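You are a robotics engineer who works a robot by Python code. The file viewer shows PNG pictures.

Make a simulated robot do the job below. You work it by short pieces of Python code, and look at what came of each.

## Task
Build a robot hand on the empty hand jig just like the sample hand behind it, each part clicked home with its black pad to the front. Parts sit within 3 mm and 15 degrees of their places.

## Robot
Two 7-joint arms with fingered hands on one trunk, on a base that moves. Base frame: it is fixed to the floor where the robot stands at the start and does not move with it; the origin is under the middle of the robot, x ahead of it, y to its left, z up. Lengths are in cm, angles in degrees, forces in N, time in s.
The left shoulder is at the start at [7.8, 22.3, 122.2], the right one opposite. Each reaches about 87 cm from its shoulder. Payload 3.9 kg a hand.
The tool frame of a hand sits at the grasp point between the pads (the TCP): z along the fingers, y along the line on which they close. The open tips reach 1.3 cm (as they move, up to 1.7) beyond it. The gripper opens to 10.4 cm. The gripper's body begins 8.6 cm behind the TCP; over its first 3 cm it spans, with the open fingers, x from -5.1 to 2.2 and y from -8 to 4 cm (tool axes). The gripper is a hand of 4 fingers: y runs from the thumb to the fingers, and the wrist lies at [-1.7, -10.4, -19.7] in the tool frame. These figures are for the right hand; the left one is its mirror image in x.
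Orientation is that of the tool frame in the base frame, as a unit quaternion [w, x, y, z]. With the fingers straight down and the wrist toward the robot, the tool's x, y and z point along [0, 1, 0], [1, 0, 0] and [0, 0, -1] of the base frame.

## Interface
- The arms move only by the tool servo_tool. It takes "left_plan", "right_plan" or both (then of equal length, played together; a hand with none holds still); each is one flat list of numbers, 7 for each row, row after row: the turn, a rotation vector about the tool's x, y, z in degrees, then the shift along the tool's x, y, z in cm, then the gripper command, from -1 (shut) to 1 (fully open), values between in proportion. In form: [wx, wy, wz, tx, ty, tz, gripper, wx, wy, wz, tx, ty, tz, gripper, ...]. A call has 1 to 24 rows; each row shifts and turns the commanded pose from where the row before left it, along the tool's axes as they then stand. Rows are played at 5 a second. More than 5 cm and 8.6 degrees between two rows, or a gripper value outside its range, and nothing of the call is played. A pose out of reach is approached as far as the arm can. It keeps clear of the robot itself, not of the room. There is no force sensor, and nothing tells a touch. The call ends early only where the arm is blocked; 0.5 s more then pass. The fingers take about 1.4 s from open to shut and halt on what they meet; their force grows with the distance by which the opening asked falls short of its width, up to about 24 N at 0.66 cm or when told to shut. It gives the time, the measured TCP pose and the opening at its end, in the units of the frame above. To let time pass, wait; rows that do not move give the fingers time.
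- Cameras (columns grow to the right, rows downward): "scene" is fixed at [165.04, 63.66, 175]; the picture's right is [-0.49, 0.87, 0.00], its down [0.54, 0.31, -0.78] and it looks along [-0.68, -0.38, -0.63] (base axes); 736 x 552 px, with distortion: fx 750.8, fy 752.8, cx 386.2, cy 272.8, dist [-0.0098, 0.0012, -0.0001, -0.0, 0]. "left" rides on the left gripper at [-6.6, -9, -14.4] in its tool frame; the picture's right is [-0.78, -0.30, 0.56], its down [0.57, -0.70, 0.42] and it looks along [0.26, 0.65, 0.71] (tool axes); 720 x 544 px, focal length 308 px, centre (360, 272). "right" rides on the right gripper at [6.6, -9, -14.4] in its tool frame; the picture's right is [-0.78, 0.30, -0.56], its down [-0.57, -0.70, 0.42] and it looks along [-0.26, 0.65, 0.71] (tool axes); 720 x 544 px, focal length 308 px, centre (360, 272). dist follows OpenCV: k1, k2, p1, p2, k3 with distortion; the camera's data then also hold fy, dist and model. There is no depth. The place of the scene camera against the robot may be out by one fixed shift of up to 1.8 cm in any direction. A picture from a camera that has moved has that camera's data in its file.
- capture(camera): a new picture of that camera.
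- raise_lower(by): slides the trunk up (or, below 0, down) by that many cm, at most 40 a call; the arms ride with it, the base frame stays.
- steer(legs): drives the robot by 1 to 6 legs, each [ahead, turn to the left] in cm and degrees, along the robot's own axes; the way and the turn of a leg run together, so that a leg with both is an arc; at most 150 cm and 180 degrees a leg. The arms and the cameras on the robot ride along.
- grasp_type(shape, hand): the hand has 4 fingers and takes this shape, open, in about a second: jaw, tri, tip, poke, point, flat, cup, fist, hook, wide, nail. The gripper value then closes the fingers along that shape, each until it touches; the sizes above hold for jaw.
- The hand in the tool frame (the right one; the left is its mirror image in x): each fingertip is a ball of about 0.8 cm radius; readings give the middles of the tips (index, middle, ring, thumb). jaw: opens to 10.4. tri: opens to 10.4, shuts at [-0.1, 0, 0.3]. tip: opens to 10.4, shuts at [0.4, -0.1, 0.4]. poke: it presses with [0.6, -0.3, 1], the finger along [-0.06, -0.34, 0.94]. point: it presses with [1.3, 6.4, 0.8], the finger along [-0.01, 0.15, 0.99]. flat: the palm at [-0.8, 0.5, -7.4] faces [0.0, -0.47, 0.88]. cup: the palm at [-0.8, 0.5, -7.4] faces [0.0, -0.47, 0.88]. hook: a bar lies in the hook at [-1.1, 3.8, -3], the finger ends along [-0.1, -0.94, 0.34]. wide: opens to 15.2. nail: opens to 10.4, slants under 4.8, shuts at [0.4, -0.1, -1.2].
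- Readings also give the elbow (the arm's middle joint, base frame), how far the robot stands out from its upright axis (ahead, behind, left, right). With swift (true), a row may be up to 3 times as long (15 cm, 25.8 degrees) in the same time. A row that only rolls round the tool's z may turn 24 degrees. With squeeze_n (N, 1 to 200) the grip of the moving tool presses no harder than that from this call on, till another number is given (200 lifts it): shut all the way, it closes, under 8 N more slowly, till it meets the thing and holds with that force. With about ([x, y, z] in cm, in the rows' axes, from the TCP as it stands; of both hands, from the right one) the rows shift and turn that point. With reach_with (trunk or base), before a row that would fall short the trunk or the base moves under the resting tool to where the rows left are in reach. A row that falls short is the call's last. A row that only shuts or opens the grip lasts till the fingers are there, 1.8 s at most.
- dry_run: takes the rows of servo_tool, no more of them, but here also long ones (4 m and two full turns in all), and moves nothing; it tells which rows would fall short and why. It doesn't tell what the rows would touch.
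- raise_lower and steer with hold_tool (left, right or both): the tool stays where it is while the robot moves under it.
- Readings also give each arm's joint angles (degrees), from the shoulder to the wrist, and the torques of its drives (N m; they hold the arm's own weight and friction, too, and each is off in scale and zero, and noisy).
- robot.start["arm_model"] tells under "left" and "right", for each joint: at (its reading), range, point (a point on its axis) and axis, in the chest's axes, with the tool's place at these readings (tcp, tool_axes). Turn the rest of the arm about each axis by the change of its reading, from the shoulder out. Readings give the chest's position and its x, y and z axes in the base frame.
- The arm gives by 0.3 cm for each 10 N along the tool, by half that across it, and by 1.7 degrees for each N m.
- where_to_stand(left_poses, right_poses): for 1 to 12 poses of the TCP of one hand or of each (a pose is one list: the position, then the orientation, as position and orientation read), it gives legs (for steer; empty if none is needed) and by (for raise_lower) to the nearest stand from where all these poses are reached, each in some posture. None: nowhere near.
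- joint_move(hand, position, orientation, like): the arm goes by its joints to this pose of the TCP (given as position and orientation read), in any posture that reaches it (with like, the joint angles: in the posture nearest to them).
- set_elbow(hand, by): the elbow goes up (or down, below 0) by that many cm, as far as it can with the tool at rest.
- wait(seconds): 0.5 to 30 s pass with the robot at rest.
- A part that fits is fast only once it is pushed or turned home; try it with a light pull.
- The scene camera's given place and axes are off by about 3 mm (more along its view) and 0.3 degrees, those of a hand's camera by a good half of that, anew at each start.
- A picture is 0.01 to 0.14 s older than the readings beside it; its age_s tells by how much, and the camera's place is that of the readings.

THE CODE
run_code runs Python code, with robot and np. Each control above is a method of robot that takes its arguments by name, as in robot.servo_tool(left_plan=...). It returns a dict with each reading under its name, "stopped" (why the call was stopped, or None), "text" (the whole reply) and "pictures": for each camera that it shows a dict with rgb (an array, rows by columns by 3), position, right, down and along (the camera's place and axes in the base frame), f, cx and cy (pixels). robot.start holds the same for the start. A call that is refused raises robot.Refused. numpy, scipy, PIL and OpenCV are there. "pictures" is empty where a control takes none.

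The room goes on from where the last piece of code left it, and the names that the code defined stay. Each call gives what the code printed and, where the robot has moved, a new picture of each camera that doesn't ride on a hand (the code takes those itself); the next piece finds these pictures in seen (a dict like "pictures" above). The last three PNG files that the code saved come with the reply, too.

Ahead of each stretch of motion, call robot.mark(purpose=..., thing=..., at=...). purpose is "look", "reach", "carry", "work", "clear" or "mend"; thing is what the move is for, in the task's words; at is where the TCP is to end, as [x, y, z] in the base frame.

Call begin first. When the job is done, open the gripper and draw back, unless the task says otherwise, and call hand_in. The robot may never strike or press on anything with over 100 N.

Request:
begin()

```text
The code runs in /workdir/runs/start0.
t: 0.0
left_position: [52.61, 20.08, 105.06]
left_orientation: [0.0, 0.707, 0.707, 0.001]
left_gripper_width: 10.4
left_shape: jaw
left_fingertips: [[-1.19, 5.89, 0.26], [1.07, 6.03, 0.35], [3.52, 5.98, -0.01], [0.1, -6.03, 0.11]]
left_joint angles: [22.6, 19.2, -10.6, 129.2, 13.3, -110.3, 26.3]
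left_joint torques: [11.8, 2.97, 4.54, 6.24, -0.67, 0.53, 0.12]
left_elbow: [21.63, 30.31, 97.84]
right_position: [46.0, -20.83, 104.38]
right_orientation: [0.0, 0.707, 0.707, 0.0]
right_gripper_width: 10.37
right_shape: jaw
right_fingertips: [[1.17, 5.96, 0.19], [-1.13, 5.92, 0.42], [-3.51, 5.89, -0.07], [-0.02, -5.95, 0.03]]
right_joint angles: [13.1, 13.7, -10.5, 141.4, 6.5, -115.0, 21.4]
right_joint torques: [9.88, 2.15, 1.74, 2.74, -0.45, 0.69, -0.14]
right_elbow: [16.45, -28.23, 95.25]
trunk travel left (down, up): [-67.3, 26.7]
robot x, y, heading: [-0.05, -0.12, -0.1]
stands out: [60.3, 23.5, 36.9, 34.5]
chest position: [0.08, -0.04, 121.94]
chest axes: [[1.0, 0.0, -0.0002], [0.0, 1.0, 0.0], [0.0002, 0.0, 1.0]]
at 0 s; pictures: scene
```

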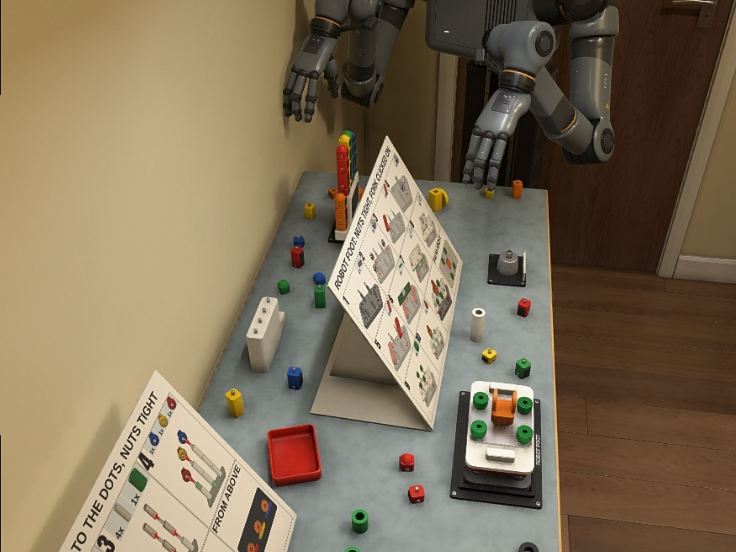

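```python
from PIL import Image
import numpy as np, json
print(robot.start.keys())
for k,v in robot.start.items():
    if k not in ('pictures',): print(k, v)
pics={}
for c in ['scene','left','right']:
    r=robot.capture(camera=c)
    p=r['pictures'][c]; pics[c]=p
    print(c,{k:v for k,v in p.items() if k!='rgb'})
    im=Image.fromarray(p['rgb']); im=im.resize((im.width*2,im.height*2),Image.LANCZOS); im.save(f'{c}0.png')
```

```text
dict_keys(['stopped', 'text', 't', 'left_position', 'left_orientation', 'left_gripper_width', 'left_shape', 'left_fingertips', 'left_joint angles', 'left_joint torques', 'left_elbow', 'right_position', 'right_orientation', 'right_gripper_width', 'right_shape', 'right_fingertips', 'right_joint angles', 'right_joint torques', 'right_elbow', 'trunk travel left (down, up)', 'robot x, y, heading', 'stands out', 'chest position', 'chest axes', 'pictures', 'arm_model'])
stopped None
text t: 0.0
left_position: [52.61, 20.08, 105.06]
left_orientation: [0.0, 0.707, 0.707, 0.001]
left_gripper_width: 10.4
left_shape: jaw
left_fingertips: [[-1.19, 5.89, 0.26], [1.07, 6.03, 0.35], [3.52, 5.98, -0.01], [0.1, -6.03, 0.11]]
left_joint angles: [22.6, 19.2, -10.6, 129.2, 13.3, -110.3, 26.3]
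left_joint torques: [11.8, 2.97, 4.54, 6.24, -0.67, 0.53, 0.12]
left_elbow: [21.63, 30.31, 97.84]
right_position: [46.0, -20.83, 104.38]
right_orientation: [0.0, 0.707, 0.707, 0.0]
right_gripper_width: 10.37
right_shape: jaw
right_fingertips: [[1.17, 5.96, 0.19], [-1.13, 5.92, 0.42], [-3.51, 5.89, -0.07], [-0.02, -5.95, 0.03]]
right_joint angles: [13.1, 13.7, -10.5, 141.4, 6.5, -115.0, 21.4]
right_joint torques: [9.88, 2.15, 1.74, 2.74, -0.45, 0.69, -0.14]
right_elbow: [16.45, -28.23, 95.25]
trunk travel left (down, up): [-67.3, 26.7]
robot x, y, heading: [-0.05, -0.12, -0.1]
stands out: [60.3, 23.5, 36.9, 34.5]
chest position: [0.08, -0.04, 121.94]
chest axes: [[1.0, 0.0, -0.0002], [0.0, 1.0, 0.0], [0.0002, 0.0, 1.0]]
t 0.0
left_position [52.61, 20.08, 105.06]
left_orientation [0.0, 0.707, 0.707, 0.001]
left_gripper_width 10.4
left_shape jaw
left_fingertips [[-1.19, 5.89, 0.26], [1.07, 6.03, 0.35], [3.52, 5.98, -0.01], [0.1, -6.03, 0.11]]
left_joint angles [22.6, 19.2, -10.6, 129.2, 13.3, -110.3, 26.3]
left_joint torques [11.8, 2.97, 4.54, 6.24, -0.67, 0.53, 0.12]
left_elbow [21.63, 30.31, 97.84]
right_position [46.0, -20.83, 104.38]
right_orientation [0.0, 0.707, 0.707, 0.0]
right_gripper_width 10.37
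right_shape jaw
right_fingertips [[1.17, 5.96, 0.19], [-1.13, 5.92, 0.42], [-3.51, 5.89, -0.07], [-0.02, -5.95, 0.03]]
right_joint angles [13.1, 13.7, -10.5, 141.4, 6.5, -115.0, 21.4]
right_joint torques [9.88, 2.15, 1.74, 2.74, -0.45, 0.69, -0.14]
right_elbow [16.45, -28.23, 95.25]
trunk travel left (down, up) [-67.3, 26.7]
robot x, y, heading [-0.05, -0.12, -0.1]
stands out [60.3, 23.5, 36.9, 34.5]
chest position [0.08, -0.04, 121.94]
chest axes [[1.0, 0.0, -0.0002], [0.0, 1.0, 0.0], [0.0002, 0.0, 1.0]]
arm_model {'left': {'at': [22.59, 19.2, -10.64, 129.2, 13.3, -110.33, 26.28], 'range': [[-66.0, 170.0], [-23.0, 147.0], [-147.0, 147.0], [2.0, 144.0], [-164.0, 164.0], [-115.0, 115.0], [-172.0, 172.0]], 'point': [[6.98, 15.35, 0.01], [7.77, 22.26, 0.16], [11.1, 24.91, -7.4], [21.59, 30.26, -24.13], [29.23, 25.9, -17.03], [42.12, 21.8, 2.77], [45.43, 21.8, -1.63]], 'axis': [[0.0, -0.9553, -0.2955], [0.9232, -0.1135, 0.3671], [-0.384, -0.3062, 0.8711], [-0.1571, -0.908, -0.3884], [-0.4623, 0.4152, -0.7835], [-0.3536, -0.8966, -0.2665], [-0.6019, 0.0, 0.7986]], 'slides': [False, False, False, False, False, False, False], 'tcp': [52.56, 20.12, -16.89], 'tool_axes': [[0.0, 1.0, 0.0], [1.0, 0.0, 0.0001], [0.0001, 0.0, -1.0]]}, 'right': {'at': [13.06, 13.65, -10.54, 141.38, 6.5, -114.98, 21.37], 'range': [[-66.0, 170.0], [-23.0, 147.0], [-147.0, 147.0], [2.0, 144.0], [-164.0, 164.0], [-115.0, 115.0], [-172.0, 172.0]], 'point': [[6.98, -15.35, 0.01], [7.45, -22.29, 0.06], [9.4, -24.27, -8.16], [16.82, -28.17, -26.82], [24.04, -24.42, -18.97], [35.56, -22.5, 1.97], [38.87, -22.5, -2.42]], 'axis': [[0.0, -0.9553, 0.2955], [-0.9741, -0.0668, -0.2161], [0.2258, -0.2284, -0.947], [0.1919, -0.9427, 0.273], [0.4198, 0.3303, 0.8454], [0.2911, -0.9312, 0.2193], [0.602, 0.0001, -0.7985]],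 'slides': [False, False, False, False, False, False, False], 'tcp': [46.01, -20.82, -17.68], 'tool_axes': [[-0.0002, 1.0, 0.0], [1.0, 0.0002, 0.0002], [0.0002, 0.0, -1.0]]}}
scene {'position': array([165.04,  63.66, 175.  ]), 'right': array([-0.4933,  0.8699,  0.    ]), 'down': array([ 0.5442,  0.3086, -0.7801]), 'along': array([-0.6786, -0.3848, -0.6257]), 'f': 750.8, 'cx': 386.2, 'cy': 272.8, 'fy': 752.8, 'dist': array([-0.0098,  0.0012, -0.0001, -0.    ,  0.    ]), 'model': 'radial', 'age_s': 0.04}
left {'position': array([ 43.62,  13.48, 119.61]), 'right': array([-0.2961, -0.7748, -0.5585]), 'down': array([-0.6995,  0.5741, -0.4256]), 'along': array([ 0.6504,  0.2646, -0.712 ]), 'f': 308.2, 'cx': 360.0, 'cy': 272.0, 'age_s': 0.027}
right {'position': array([ 36.9 , -14.29, 118.74]), 'right': array([ 0.2971, -0.7752,  0.5575]), 'down': array([-0.7005, -0.5737, -0.4243]), 'along': array([ 0.6488, -0.2645, -0.7135]), 'f': 308.2, 'cx': 360.0, 'cy': 272.0, 'age_s': 0.023}
at 0 s; pictures: scene0.png, left0.png, right0.png
```

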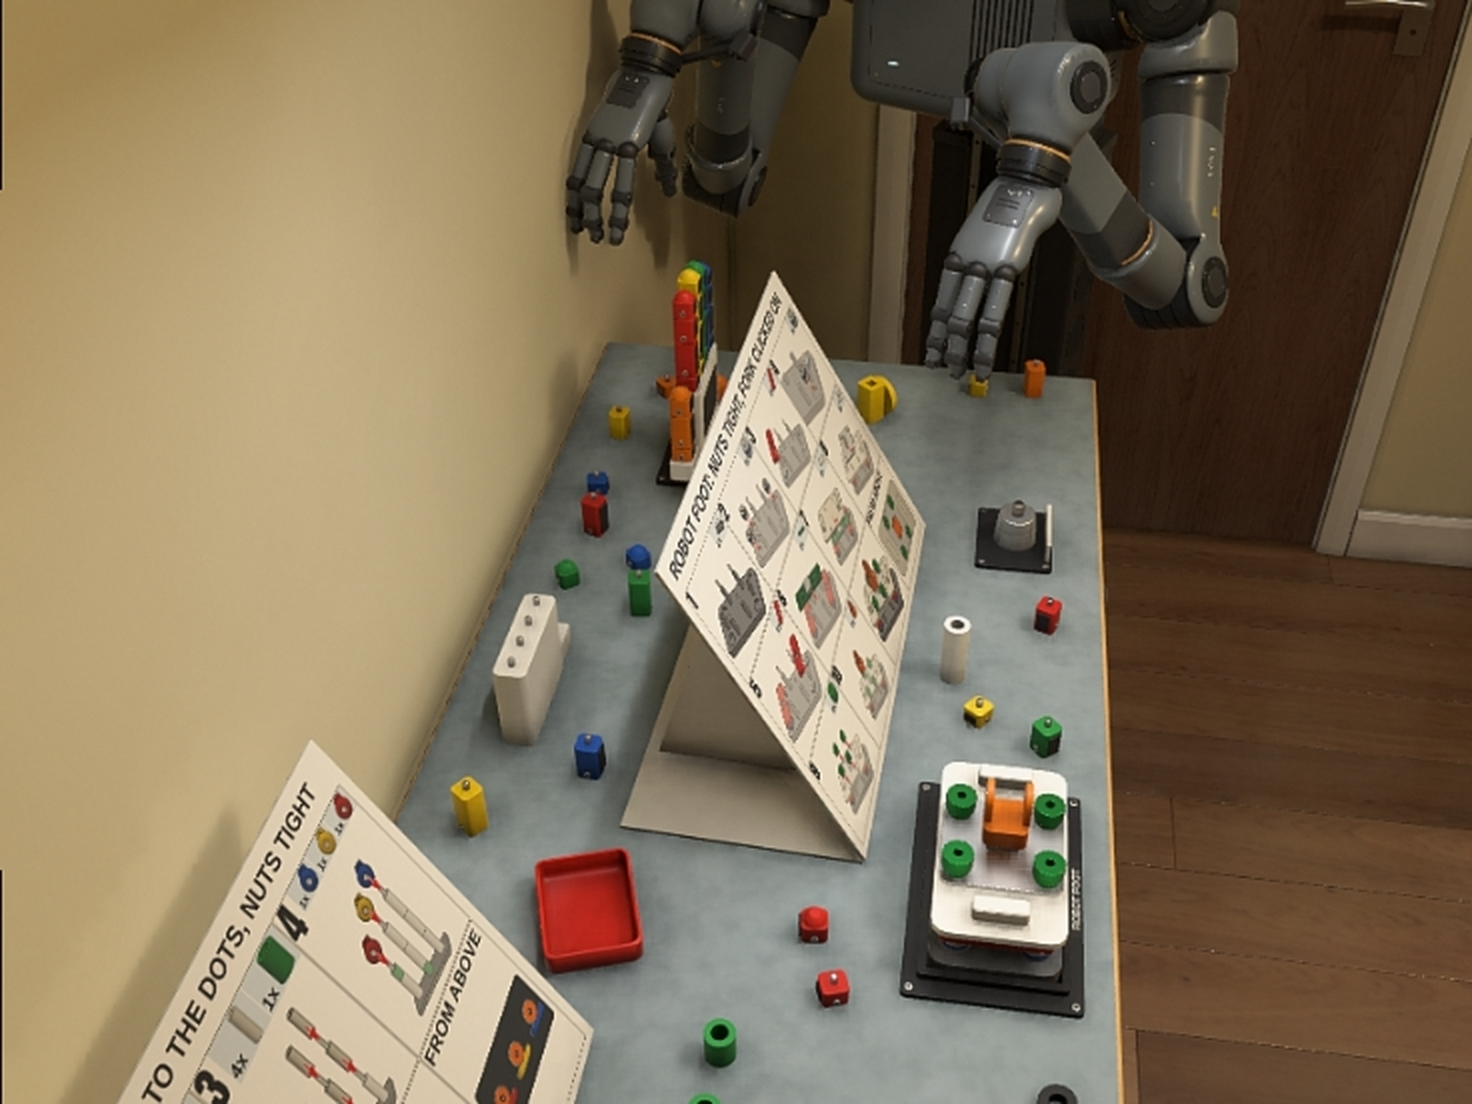

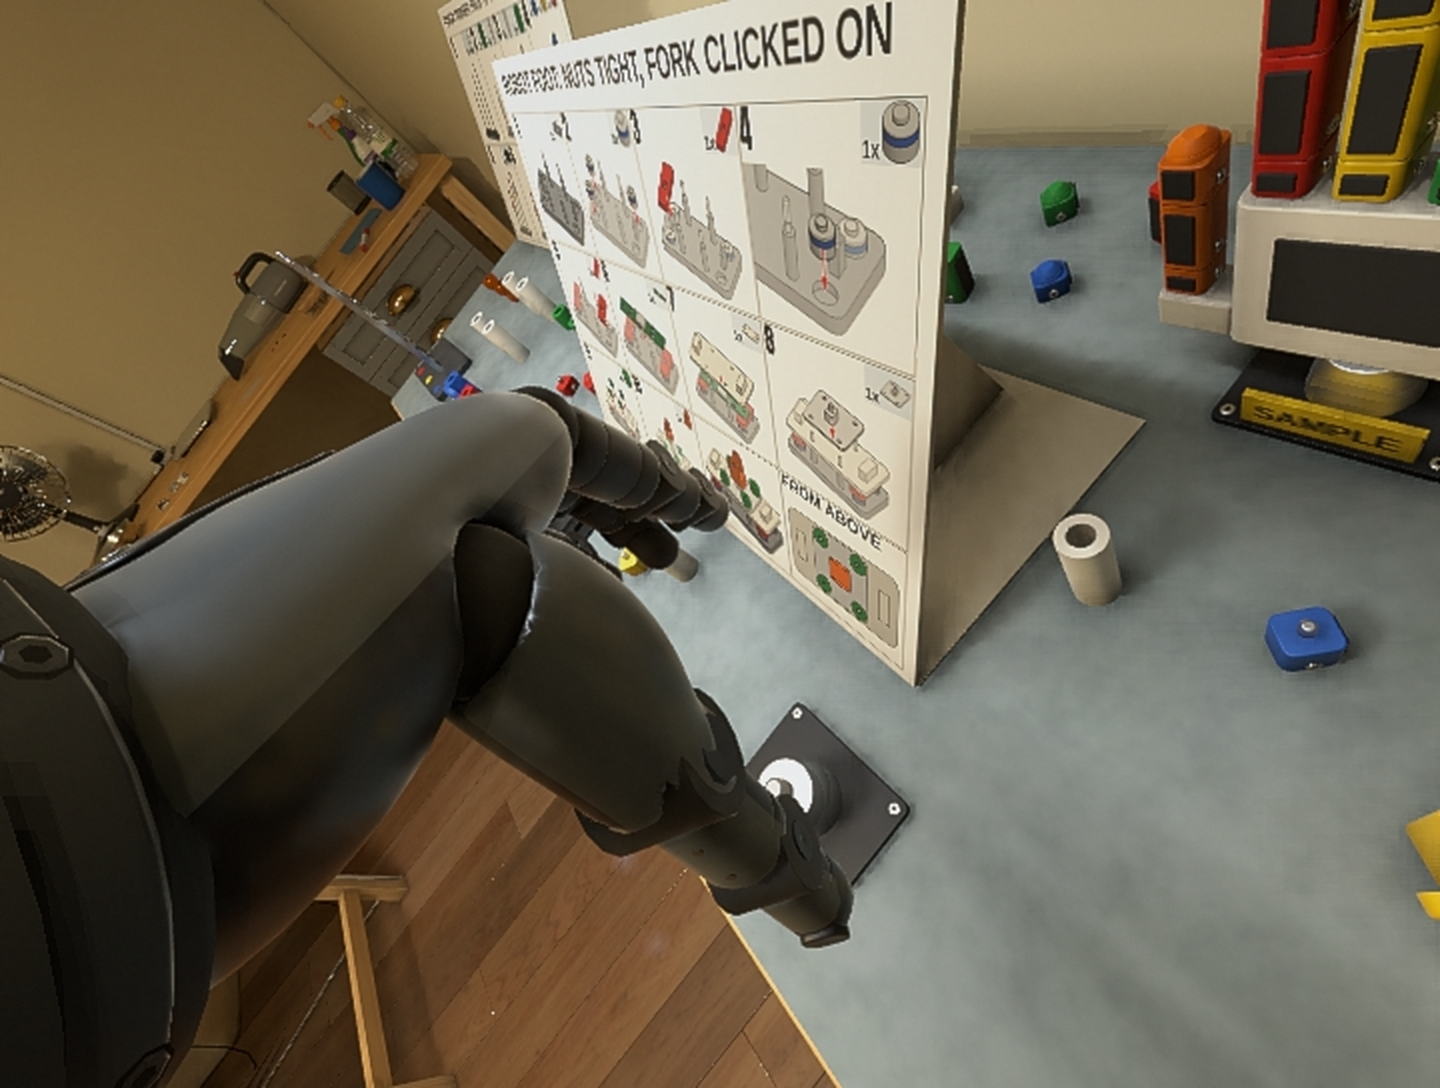

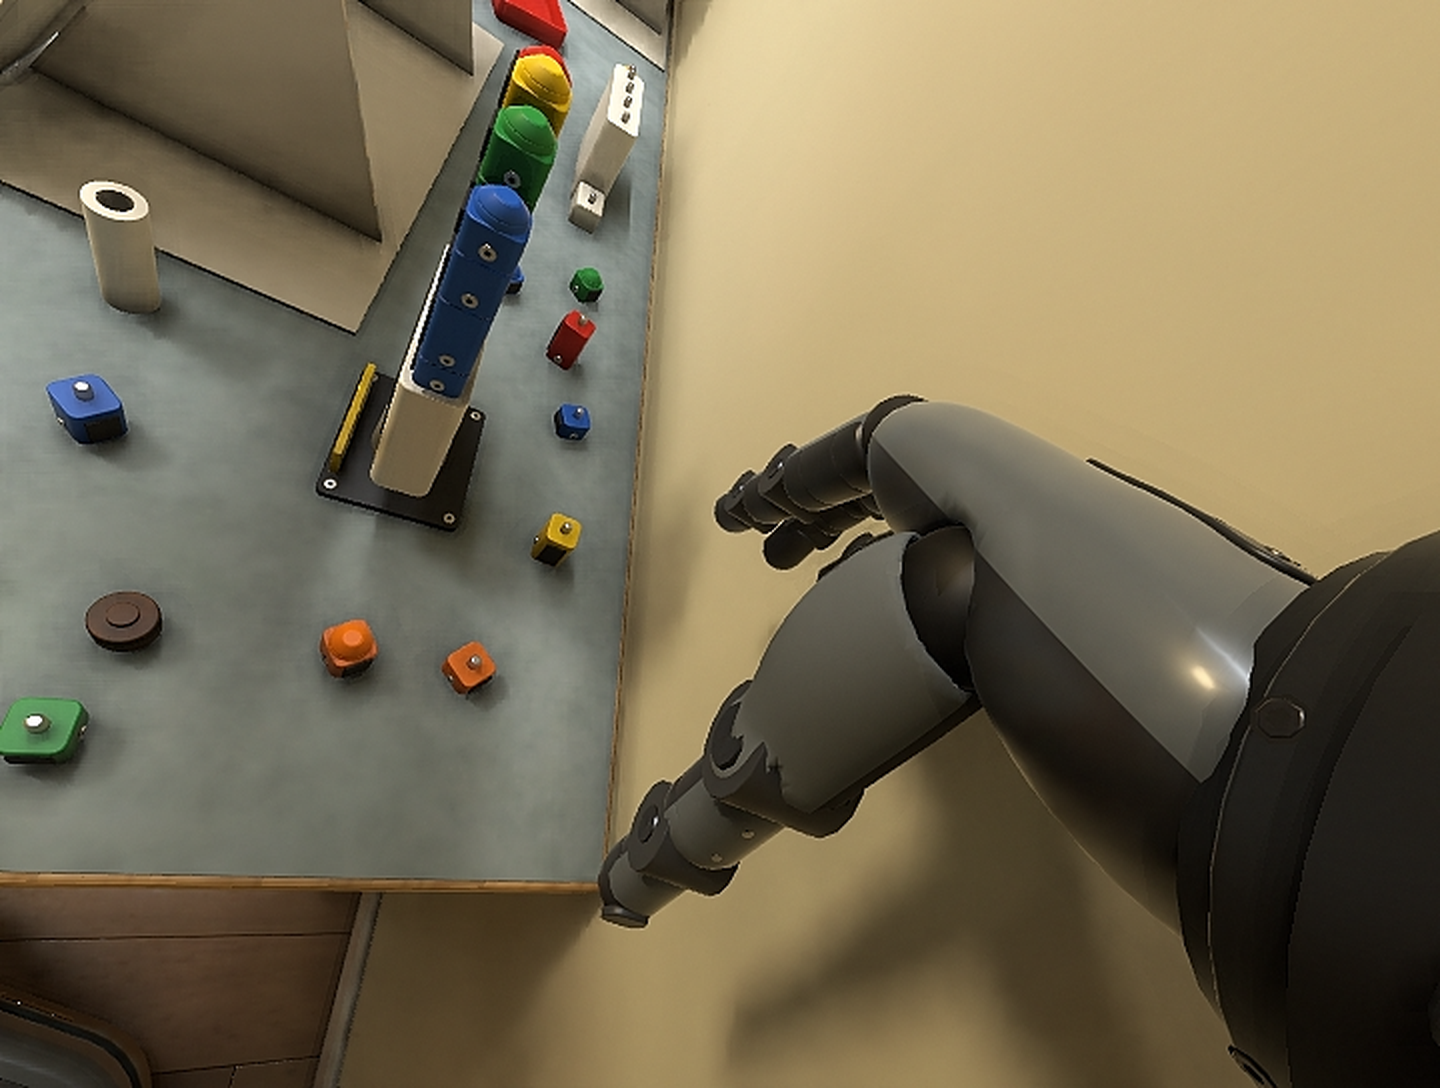

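```python
import cv2
from scipy.spatial.transform import Rotation as Rot
np.set_printoptions(precision=2,suppress=True,linewidth=160)
def ray(p,u,v):
    fy=p.get('fy',p['f'])
    x=(u-p['cx'])/p['f']; y=(v-p['cy'])/fy
    if 'dist' in p and p['dist'] is not None:
        K=np.array([[p['f'],0,p['cx']],[0,fy,p['cy']],[0,0,1]])
        x,y=cv2.undistortPoints(np.array([[[u,v]]],float),K,np.array(p['dist'],float))[0,0]
    d=x*np.array(p['right'])+y*np.array(p['down'])+np.array(p['along'])
    return np.array(p['position'],float),d/np.linalg.norm(d)
def proj(p,P):
    P=np.asarray(P,float); d=P-np.array(p['position'])
    x=d@p['right']; y=d@p['down']; z=d@p['along']
    x=x/z;y=y/z
    if 'dist' in p and p['dist'] is not None:
        k=p['dist']; r2=x*x+y*y; s=1+k[0]*r2+k[1]*r2*r2
        x,y=x*s+2*k[2]*x*y+k[3]*(r2+2*x*x), y*s+k[2]*(r2+2*y*y)+2*k[3]*x*y
    return np.stack([p['cx']+p['f']*x,p['cy']+p.get('fy',p['f'])*y],-1)
def onz(p,u,v,z):
    o,d=ray(p,u,v); return o+d*(z-o[2])/d[2]
def tri(obs):
    A=np.zeros((3,3));b=np.zeros(3);rs=[]
    for p,u,v in obs:
        o,d=ray(p,u,v); M=np.eye(3)-np.outer(d,d);A+=M;b+=M@o;rs.append((o,M))
    X=np.linalg.solve(A,b)
    return X,[round(float(np.linalg.norm(M@(X-o))),2) for o,M in rs]
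def crop(p,x0,y0,x1,y1,s=6,name='crop.png',grid=10,gam=1.0):
    rgb=p['rgb'] if isinstance(p,dict) else p
    a=rgb[y0:y1,x0:x1]
    if gam!=1: a=(255*(a/255.)**gam).astype(np.uint8)
    im=np.array(Image.fromarray(a).resize(((x1-x0)*s,(y1-y0)*s),Image.BICUBIC))
    if grid:
        for x in range((x0//grid+1)*grid,x1,grid):
            X=int((x-x0+.5)*s); cv2.line(im,(X,0),(X,8),(255,255,255),1)
            if x%(2*grid)==0: cv2.putText(im,str(x),(X-12,22),cv2.FONT_HERSHEY_SIMPLEX,.4,(255,255,0),1)
        for y in range((y0//grid+1)*grid,y1,grid):
            Y=int((y-y0+.5)*s); cv2.line(im,(0,Y),(8,Y),(255,255,255),1)
            if y%(2*grid)==0: cv2.putText(im,str(y),(10,Y+4),cv2.FONT_HERSHEY_SIMPLEX,.4,(255,255,0),1)
    Image.fromarray(im).save(name); return im
S,L,R=pics['scene'],pics['left'],pics['right']
print('blue stud',tri([(L,1308/2,627/2),(R,82/2,386/2)]))
print('tube top',tri([(L,1081/2,536/2),(R,114/2,200/2)]))
print('card corner',tri([(L,1145/2,420/2),(R,357/2,332/2)]))
print('green tip',tri([(L,1059/2,190/2),(R,588/2,277/2),(S,567/2,567/2)]))
print('card front corner',tri([(L,918/2,686/2),(S,925/2,527/2)]))
crop(S,270,110,570,330,5,'a.png')
crop(S,200,280,570,552,4,'b.png')
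crop(L,460,0,720,350,4,'c.png')
```

```text
blue stud (array([50.45,  3.71, 87.7 ]), [0.12, 0.12])
tube top (array([57.21,  7.99, 90.82]), [0.05, 0.05])
card corner (array([63.69,  0.33, 85.11]), [0.04, 0.04])
green tip (array([80.96, -6.69, 86.56]), [0.67, 0.16, 0.79])
card front corner (array([57.36, 19.17, 84.65]), [0.5, 0.5])
at 0 s; pictures: a.png, b.png, c.png
```

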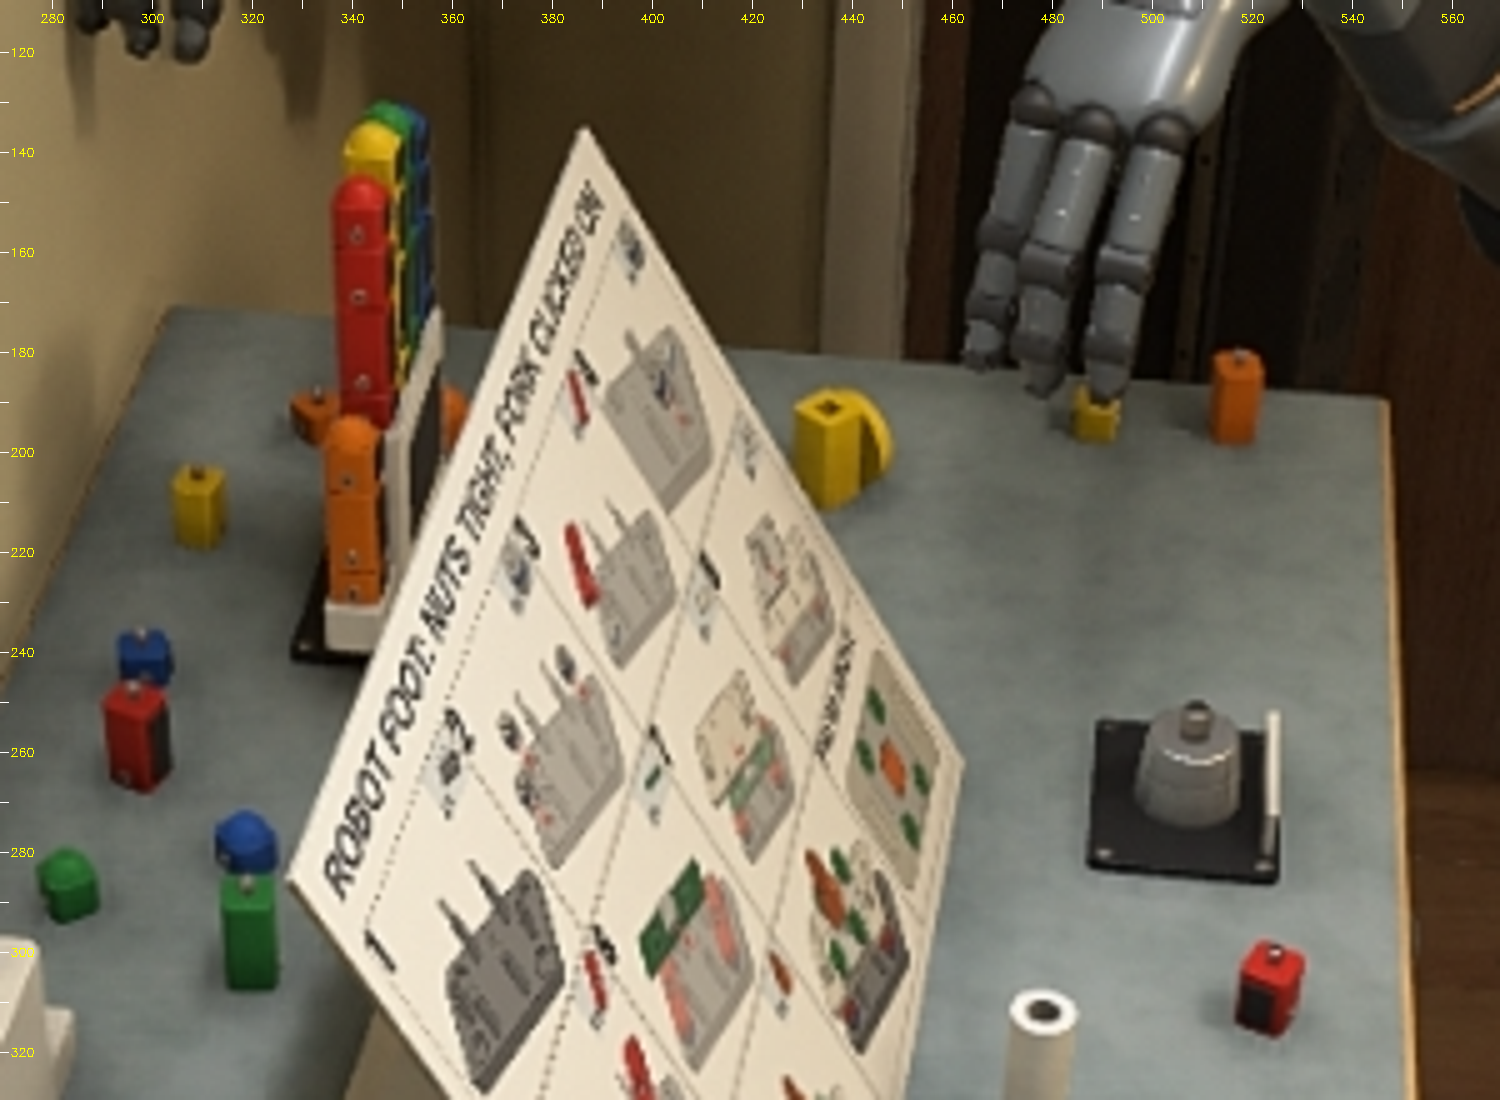

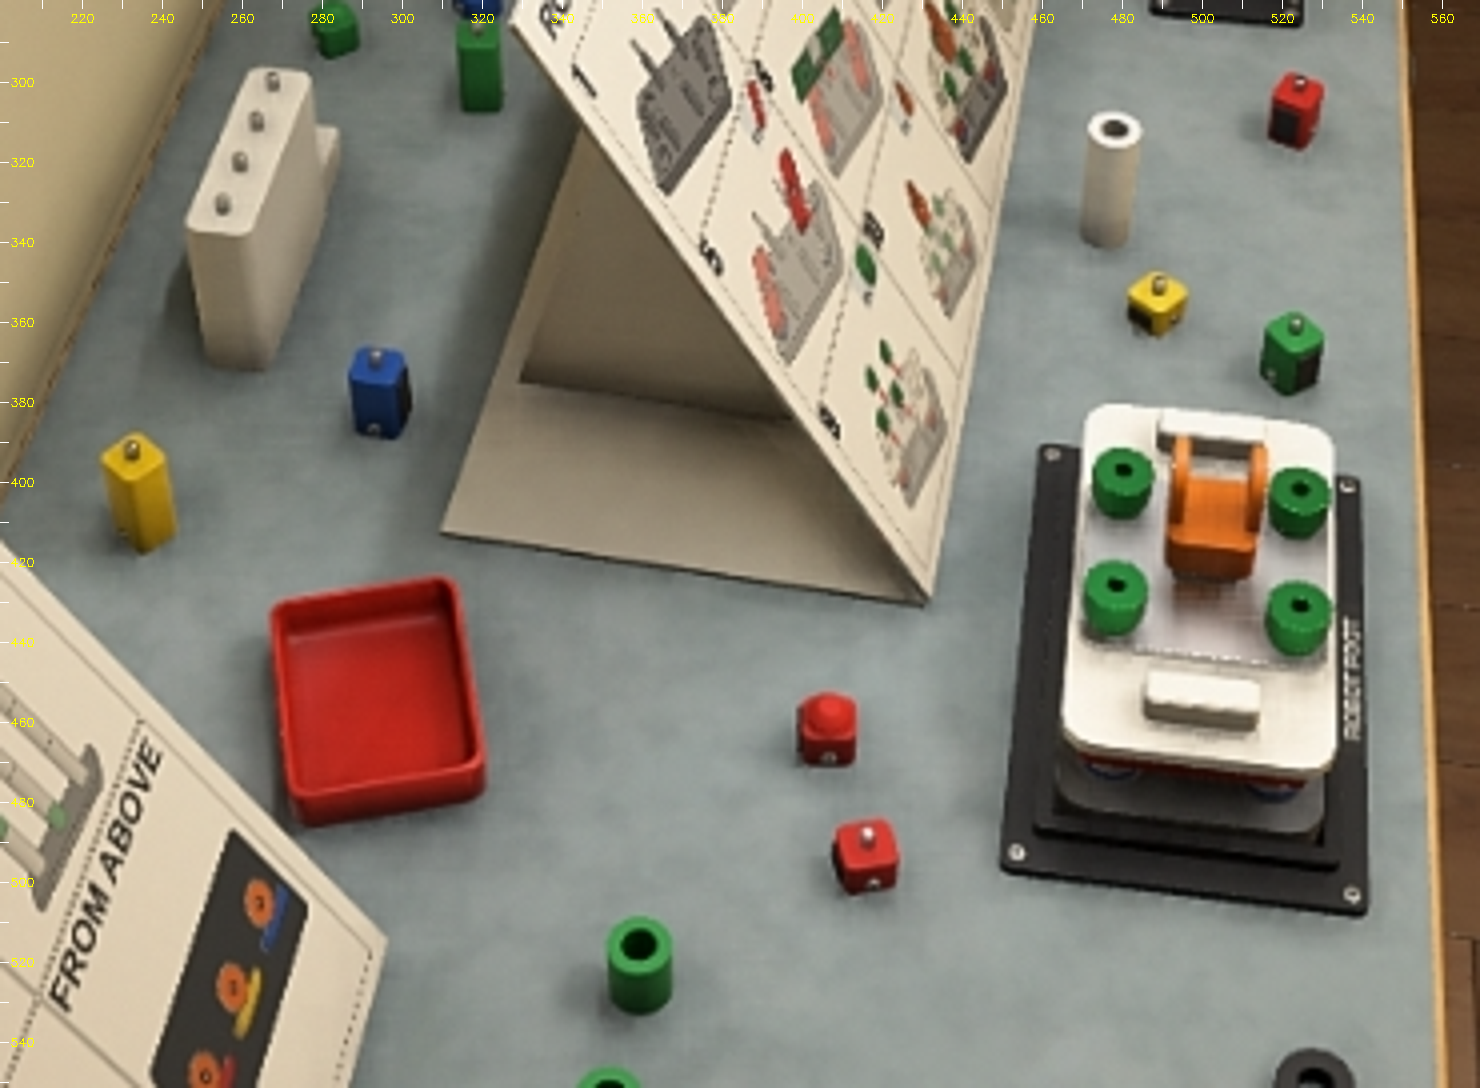

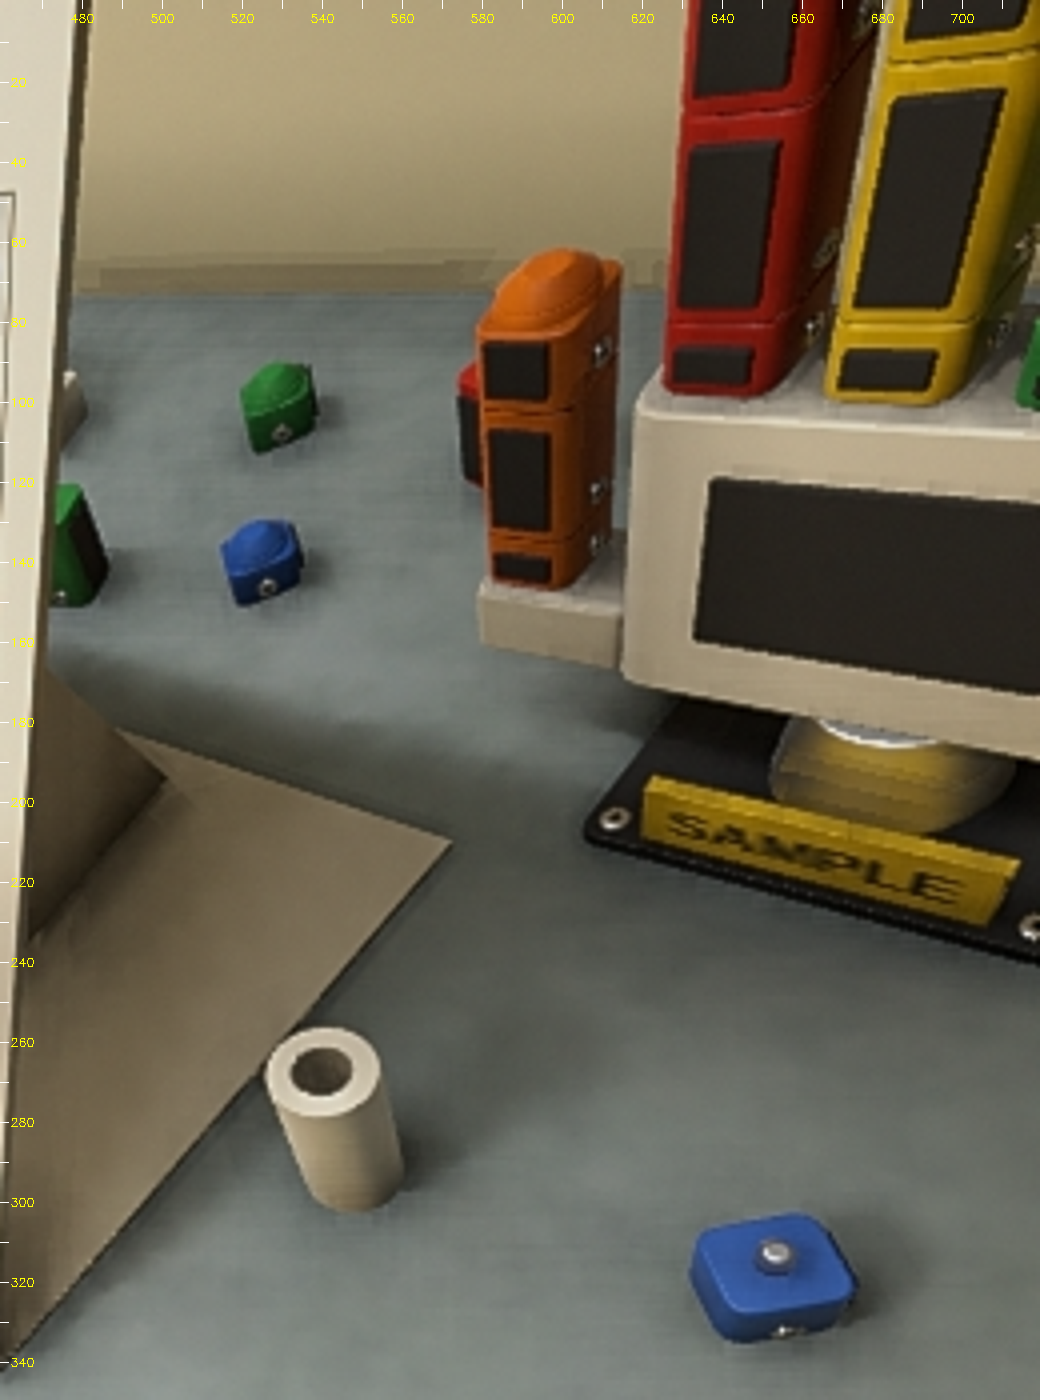

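```python
ZT=85.0
for n,p,uv in [('S far left',S,(304,171.5)),('S far right',S,(547.5,189)),('S near right',S,(561,551)),('S near left',S,(200,405)),
               ('R corner',R,(607/2,888/2)),('R edge',R,(0,880/2)),('R back',R,(668/2,60/2)),('L edge',L,(838/2,1085/2)),('L edge2',L,(705/2,885/2)),('L e3',L,(393/2,403/2))]:
    print(n,onz(p,*uv,ZT))
```

```text
S far left [ 44.43 -26.5   85.  ]
S far right [23.86 24.88 85.  ]
S near right [106.77  57.01  85.  ]
S near left [110.71  -0.82  85.  ]
R corner [ 43.42 -28.48  85.  ]
R edge [35.21 -7.35 85.  ]
R back [129.57   5.56  85.  ]
L edge [43.03 31.48 85.  ]
L edge2 [53.65 35.76 85.  ]
L e3 [148.8   72.65  85.  ]
at 0 s; pictures: none, as the robot has not moved
```

```python
TH=np.radians(21.3-90)
eX=np.array([np.cos(TH),np.sin(TH),0]); eY=np.array([-np.sin(TH),np.cos(TH),0]); eZ=np.array([0,0,1.])
RT=np.stack([eX,eY,eZ],1); OT=np.array([23.4,23.8,0])
def T2B(P): return OT+np.asarray(P,float)@RT.T
def B2T(P): return (np.asarray(P,float)-OT)@RT
def topmap(p,z,X0=-10,X1=65,Y0=-10,Y1=130,s=11):
    Xs=np.arange(X1,X0,-1/s); Ys=np.arange(Y1,Y0,-1/s)
    YY,XX=np.meshgrid(Ys,Xs)
    P=T2B(np.stack([XX,YY,np.full_like(XX,z)],-1))
    uv=proj(p,P).astype(np.float32)
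    bad=((P-p['position'])@p['along'])<1
    im=cv2.remap(p['rgb'],uv[...,0],uv[...,1],cv2.INTER_CUBIC); im[bad]=0
    for X in range(int(np.ceil(X0/10))*10,int(X1),10):
        y=int((X1-X)*s); cv2.line(im,(0,y),(12,y),(255,255,0),1); cv2.putText(im,str(X),(14,y+4),0,.45,(255,255,0),1)
    for Y in range(int(np.ceil(Y0/10))*10,int(Y1),10):
        x=int((Y1-Y)*s); cv2.line(im,(x,0),(x,12),(255,255,0),1); cv2.putText(im,str(Y),(x-10,26),0,.45,(255,255,0),1)
        for X in range(int(np.ceil(X0/10))*10,int(X1),10):
            cv2.drawMarker(im,(x,int((X1-X)*s)),(255,255,0),cv2.MARKER_CROSS,5,1)
    return im
for n,p in [('S',S),('L',L),('R',R)]:
    Image.fromarray(topmap(p,85)).save(f'top{n}.png')
print(B2T([0,0,0]))
```

```text
[ 13.67 -30.45   0.  ]
at 0 s; pictures: topS.png, topL.png, topR.png
```

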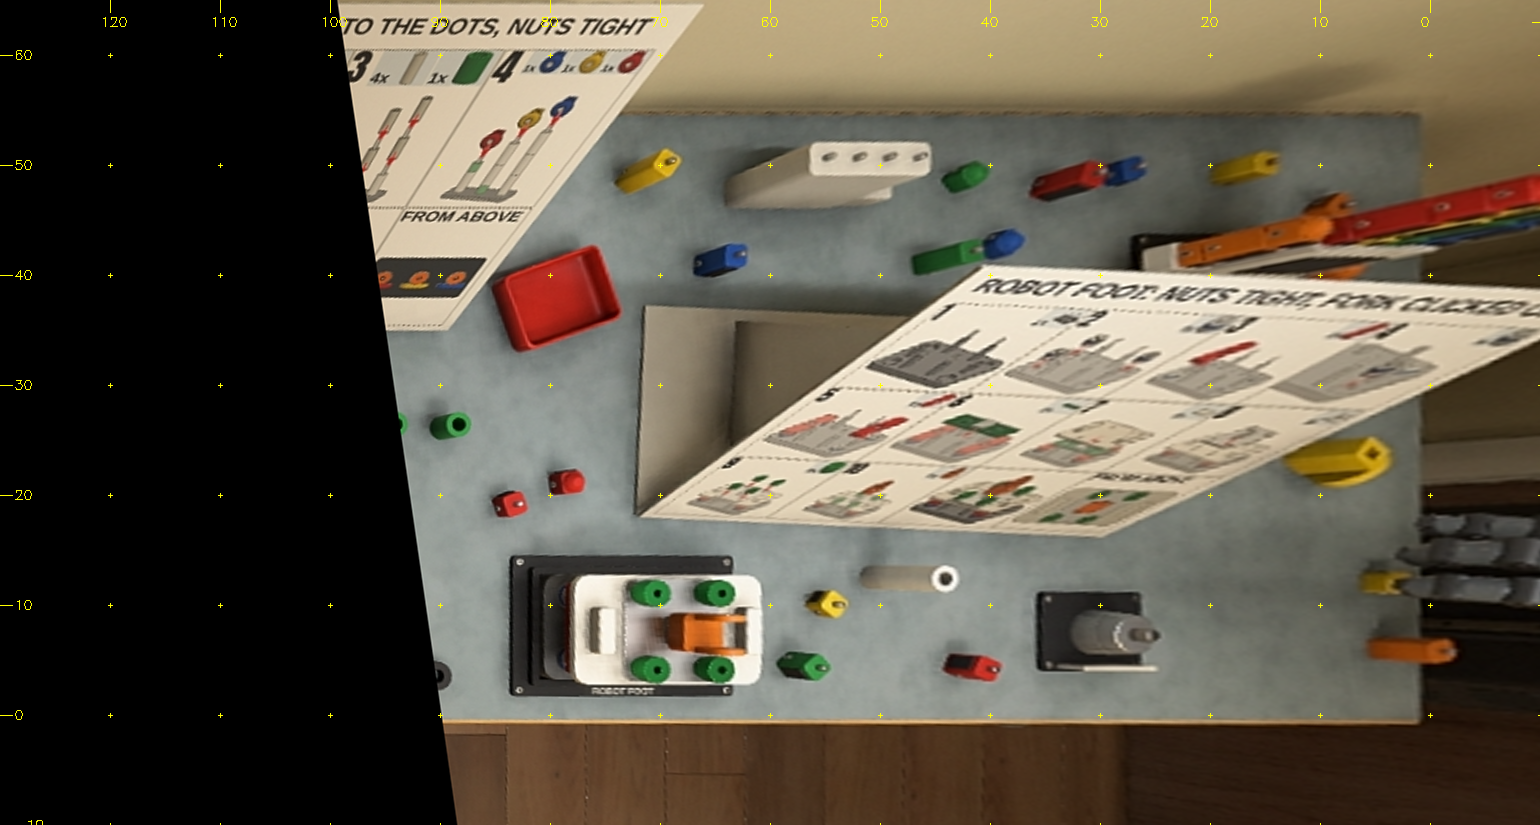

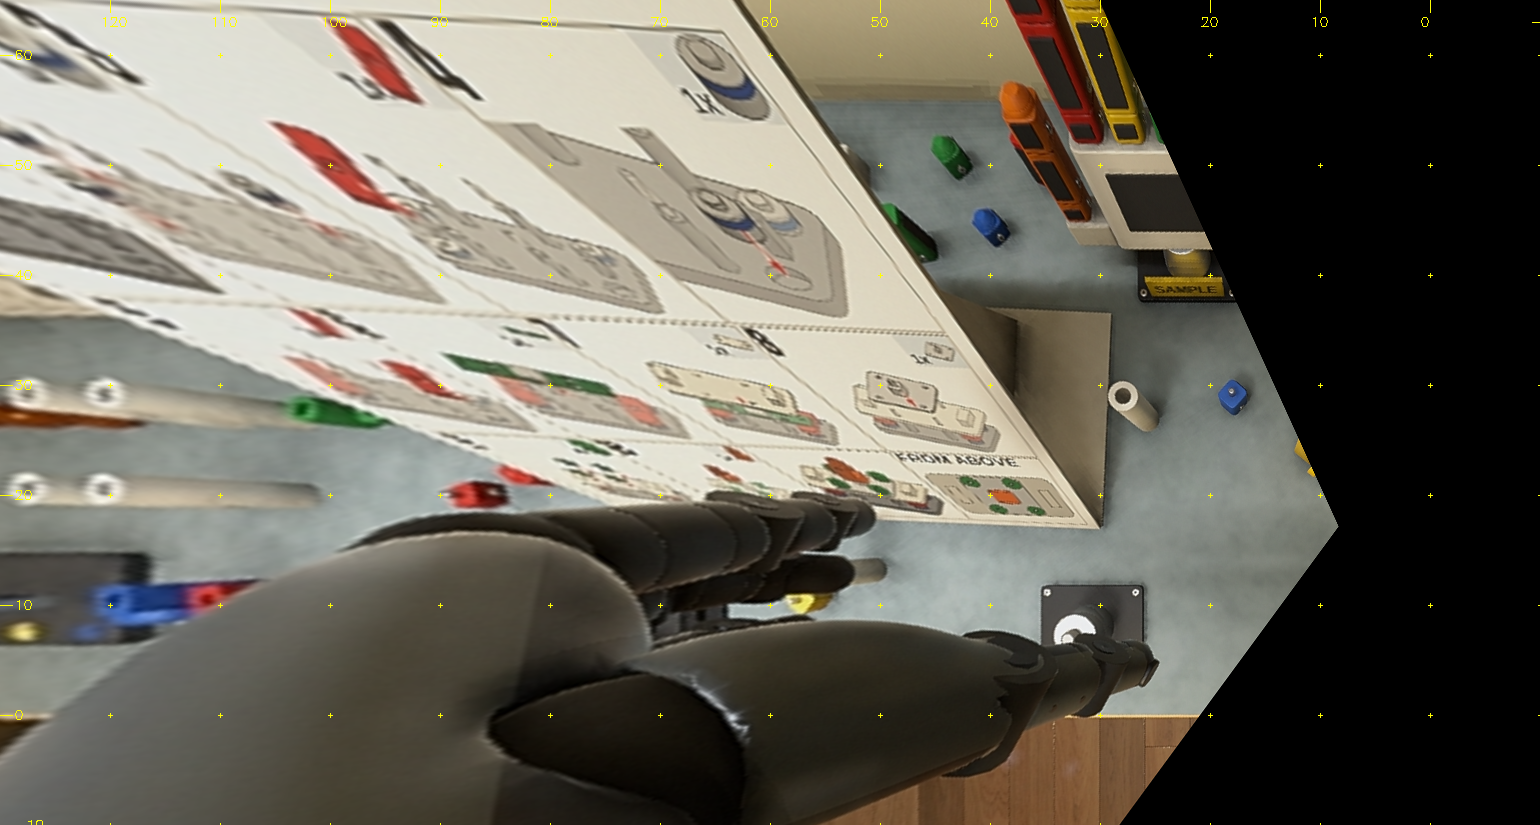

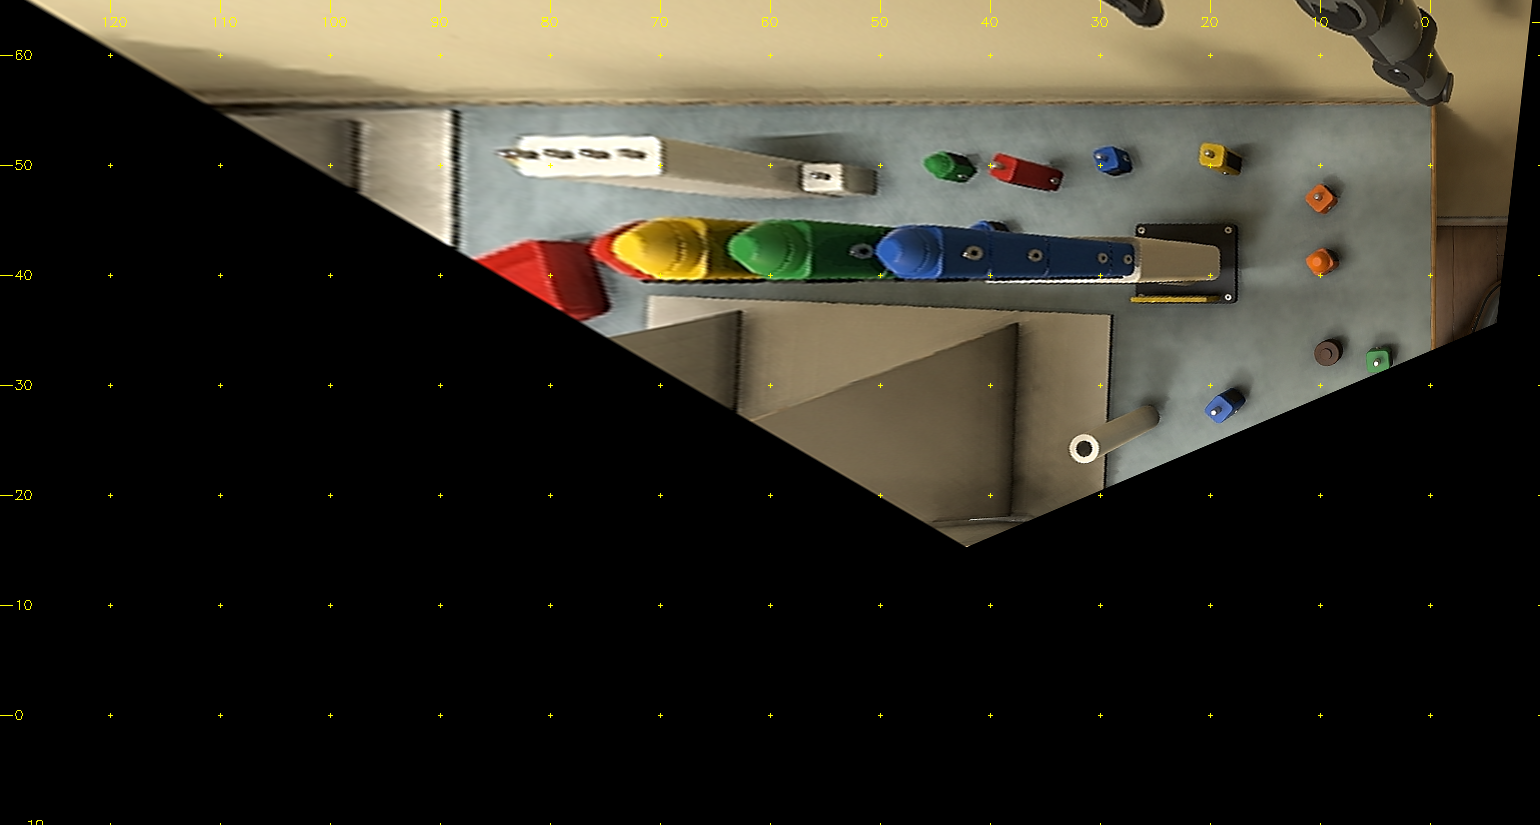

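```python
def triT(obs):
    X,e=tri(obs); return B2T(X),e
print('card top left',triT([(S,327,286),(L,492/2,62/2)]))
print('card2 top right',triT([(S,155.5,370),(L,572/2,40/2)]))
# card top right: on plane Y=29.5
def onplane(p,u,v,ax,val):
    o,d=ray(p,u,v); o=B2T(o); d=d@RT; return o+d*(val-o[ax])/d[ax]
print('card top right',onplane(S,386.5,135,1,30))
print('card2 top right',onplane(S,155.5,370,1,90))
print('sample red top',onplane(S,342,145,1,26), 'yellow',triT([(S,344,135),(R,543/2,68/2)]),'green',triT([(S,346.5,130),(R,524/2,119/2)]),'blue',triT([(S,351,131),(R,497/2,201/2)]))
print('cams',B2T(S['position']),B2T(L['position']),B2T(R['position']))
print('TCPs',B2T(robot.start['left_position']),B2T(robot.start['right_position']))
for n,p in [('S',S),('L',L),('R',R)]:
    Image.fromarray(topmap(p,0,-170,80,-120,280,3.6)).save(f'top{n}.png')
```

```text
card top left (array([ 33.56,  71.65, 111.58]), [0.55, 0.55])
card2 top right (array([ 49.  ,  88.04, 107.2 ]), [2.79, 2.79])
card top right [ 31.16  30.   111.5 ]
card2 top right [ 49.59  90.   111.7 ]
sample red top [ 40.04  26.   106.61] yellow (array([ 40.57,  23.23, 107.26]), [0.41, 0.41]) green (array([ 40.55,  20.52, 106.85]), [0.34, 0.34]) blue (array([ 40.38,  18.03, 105.37]), [0.53, 0.53])
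cams [ 14.31 146.44 175.  ] [ 16.96  15.09 119.61] [ 40.39  -1.26 118.74]
TCPs [ 14.08  25.86 105.06] [ 49.79   4.84 104.38]
at 0 s; pictures: topS.png, topL.png, topR.png
```

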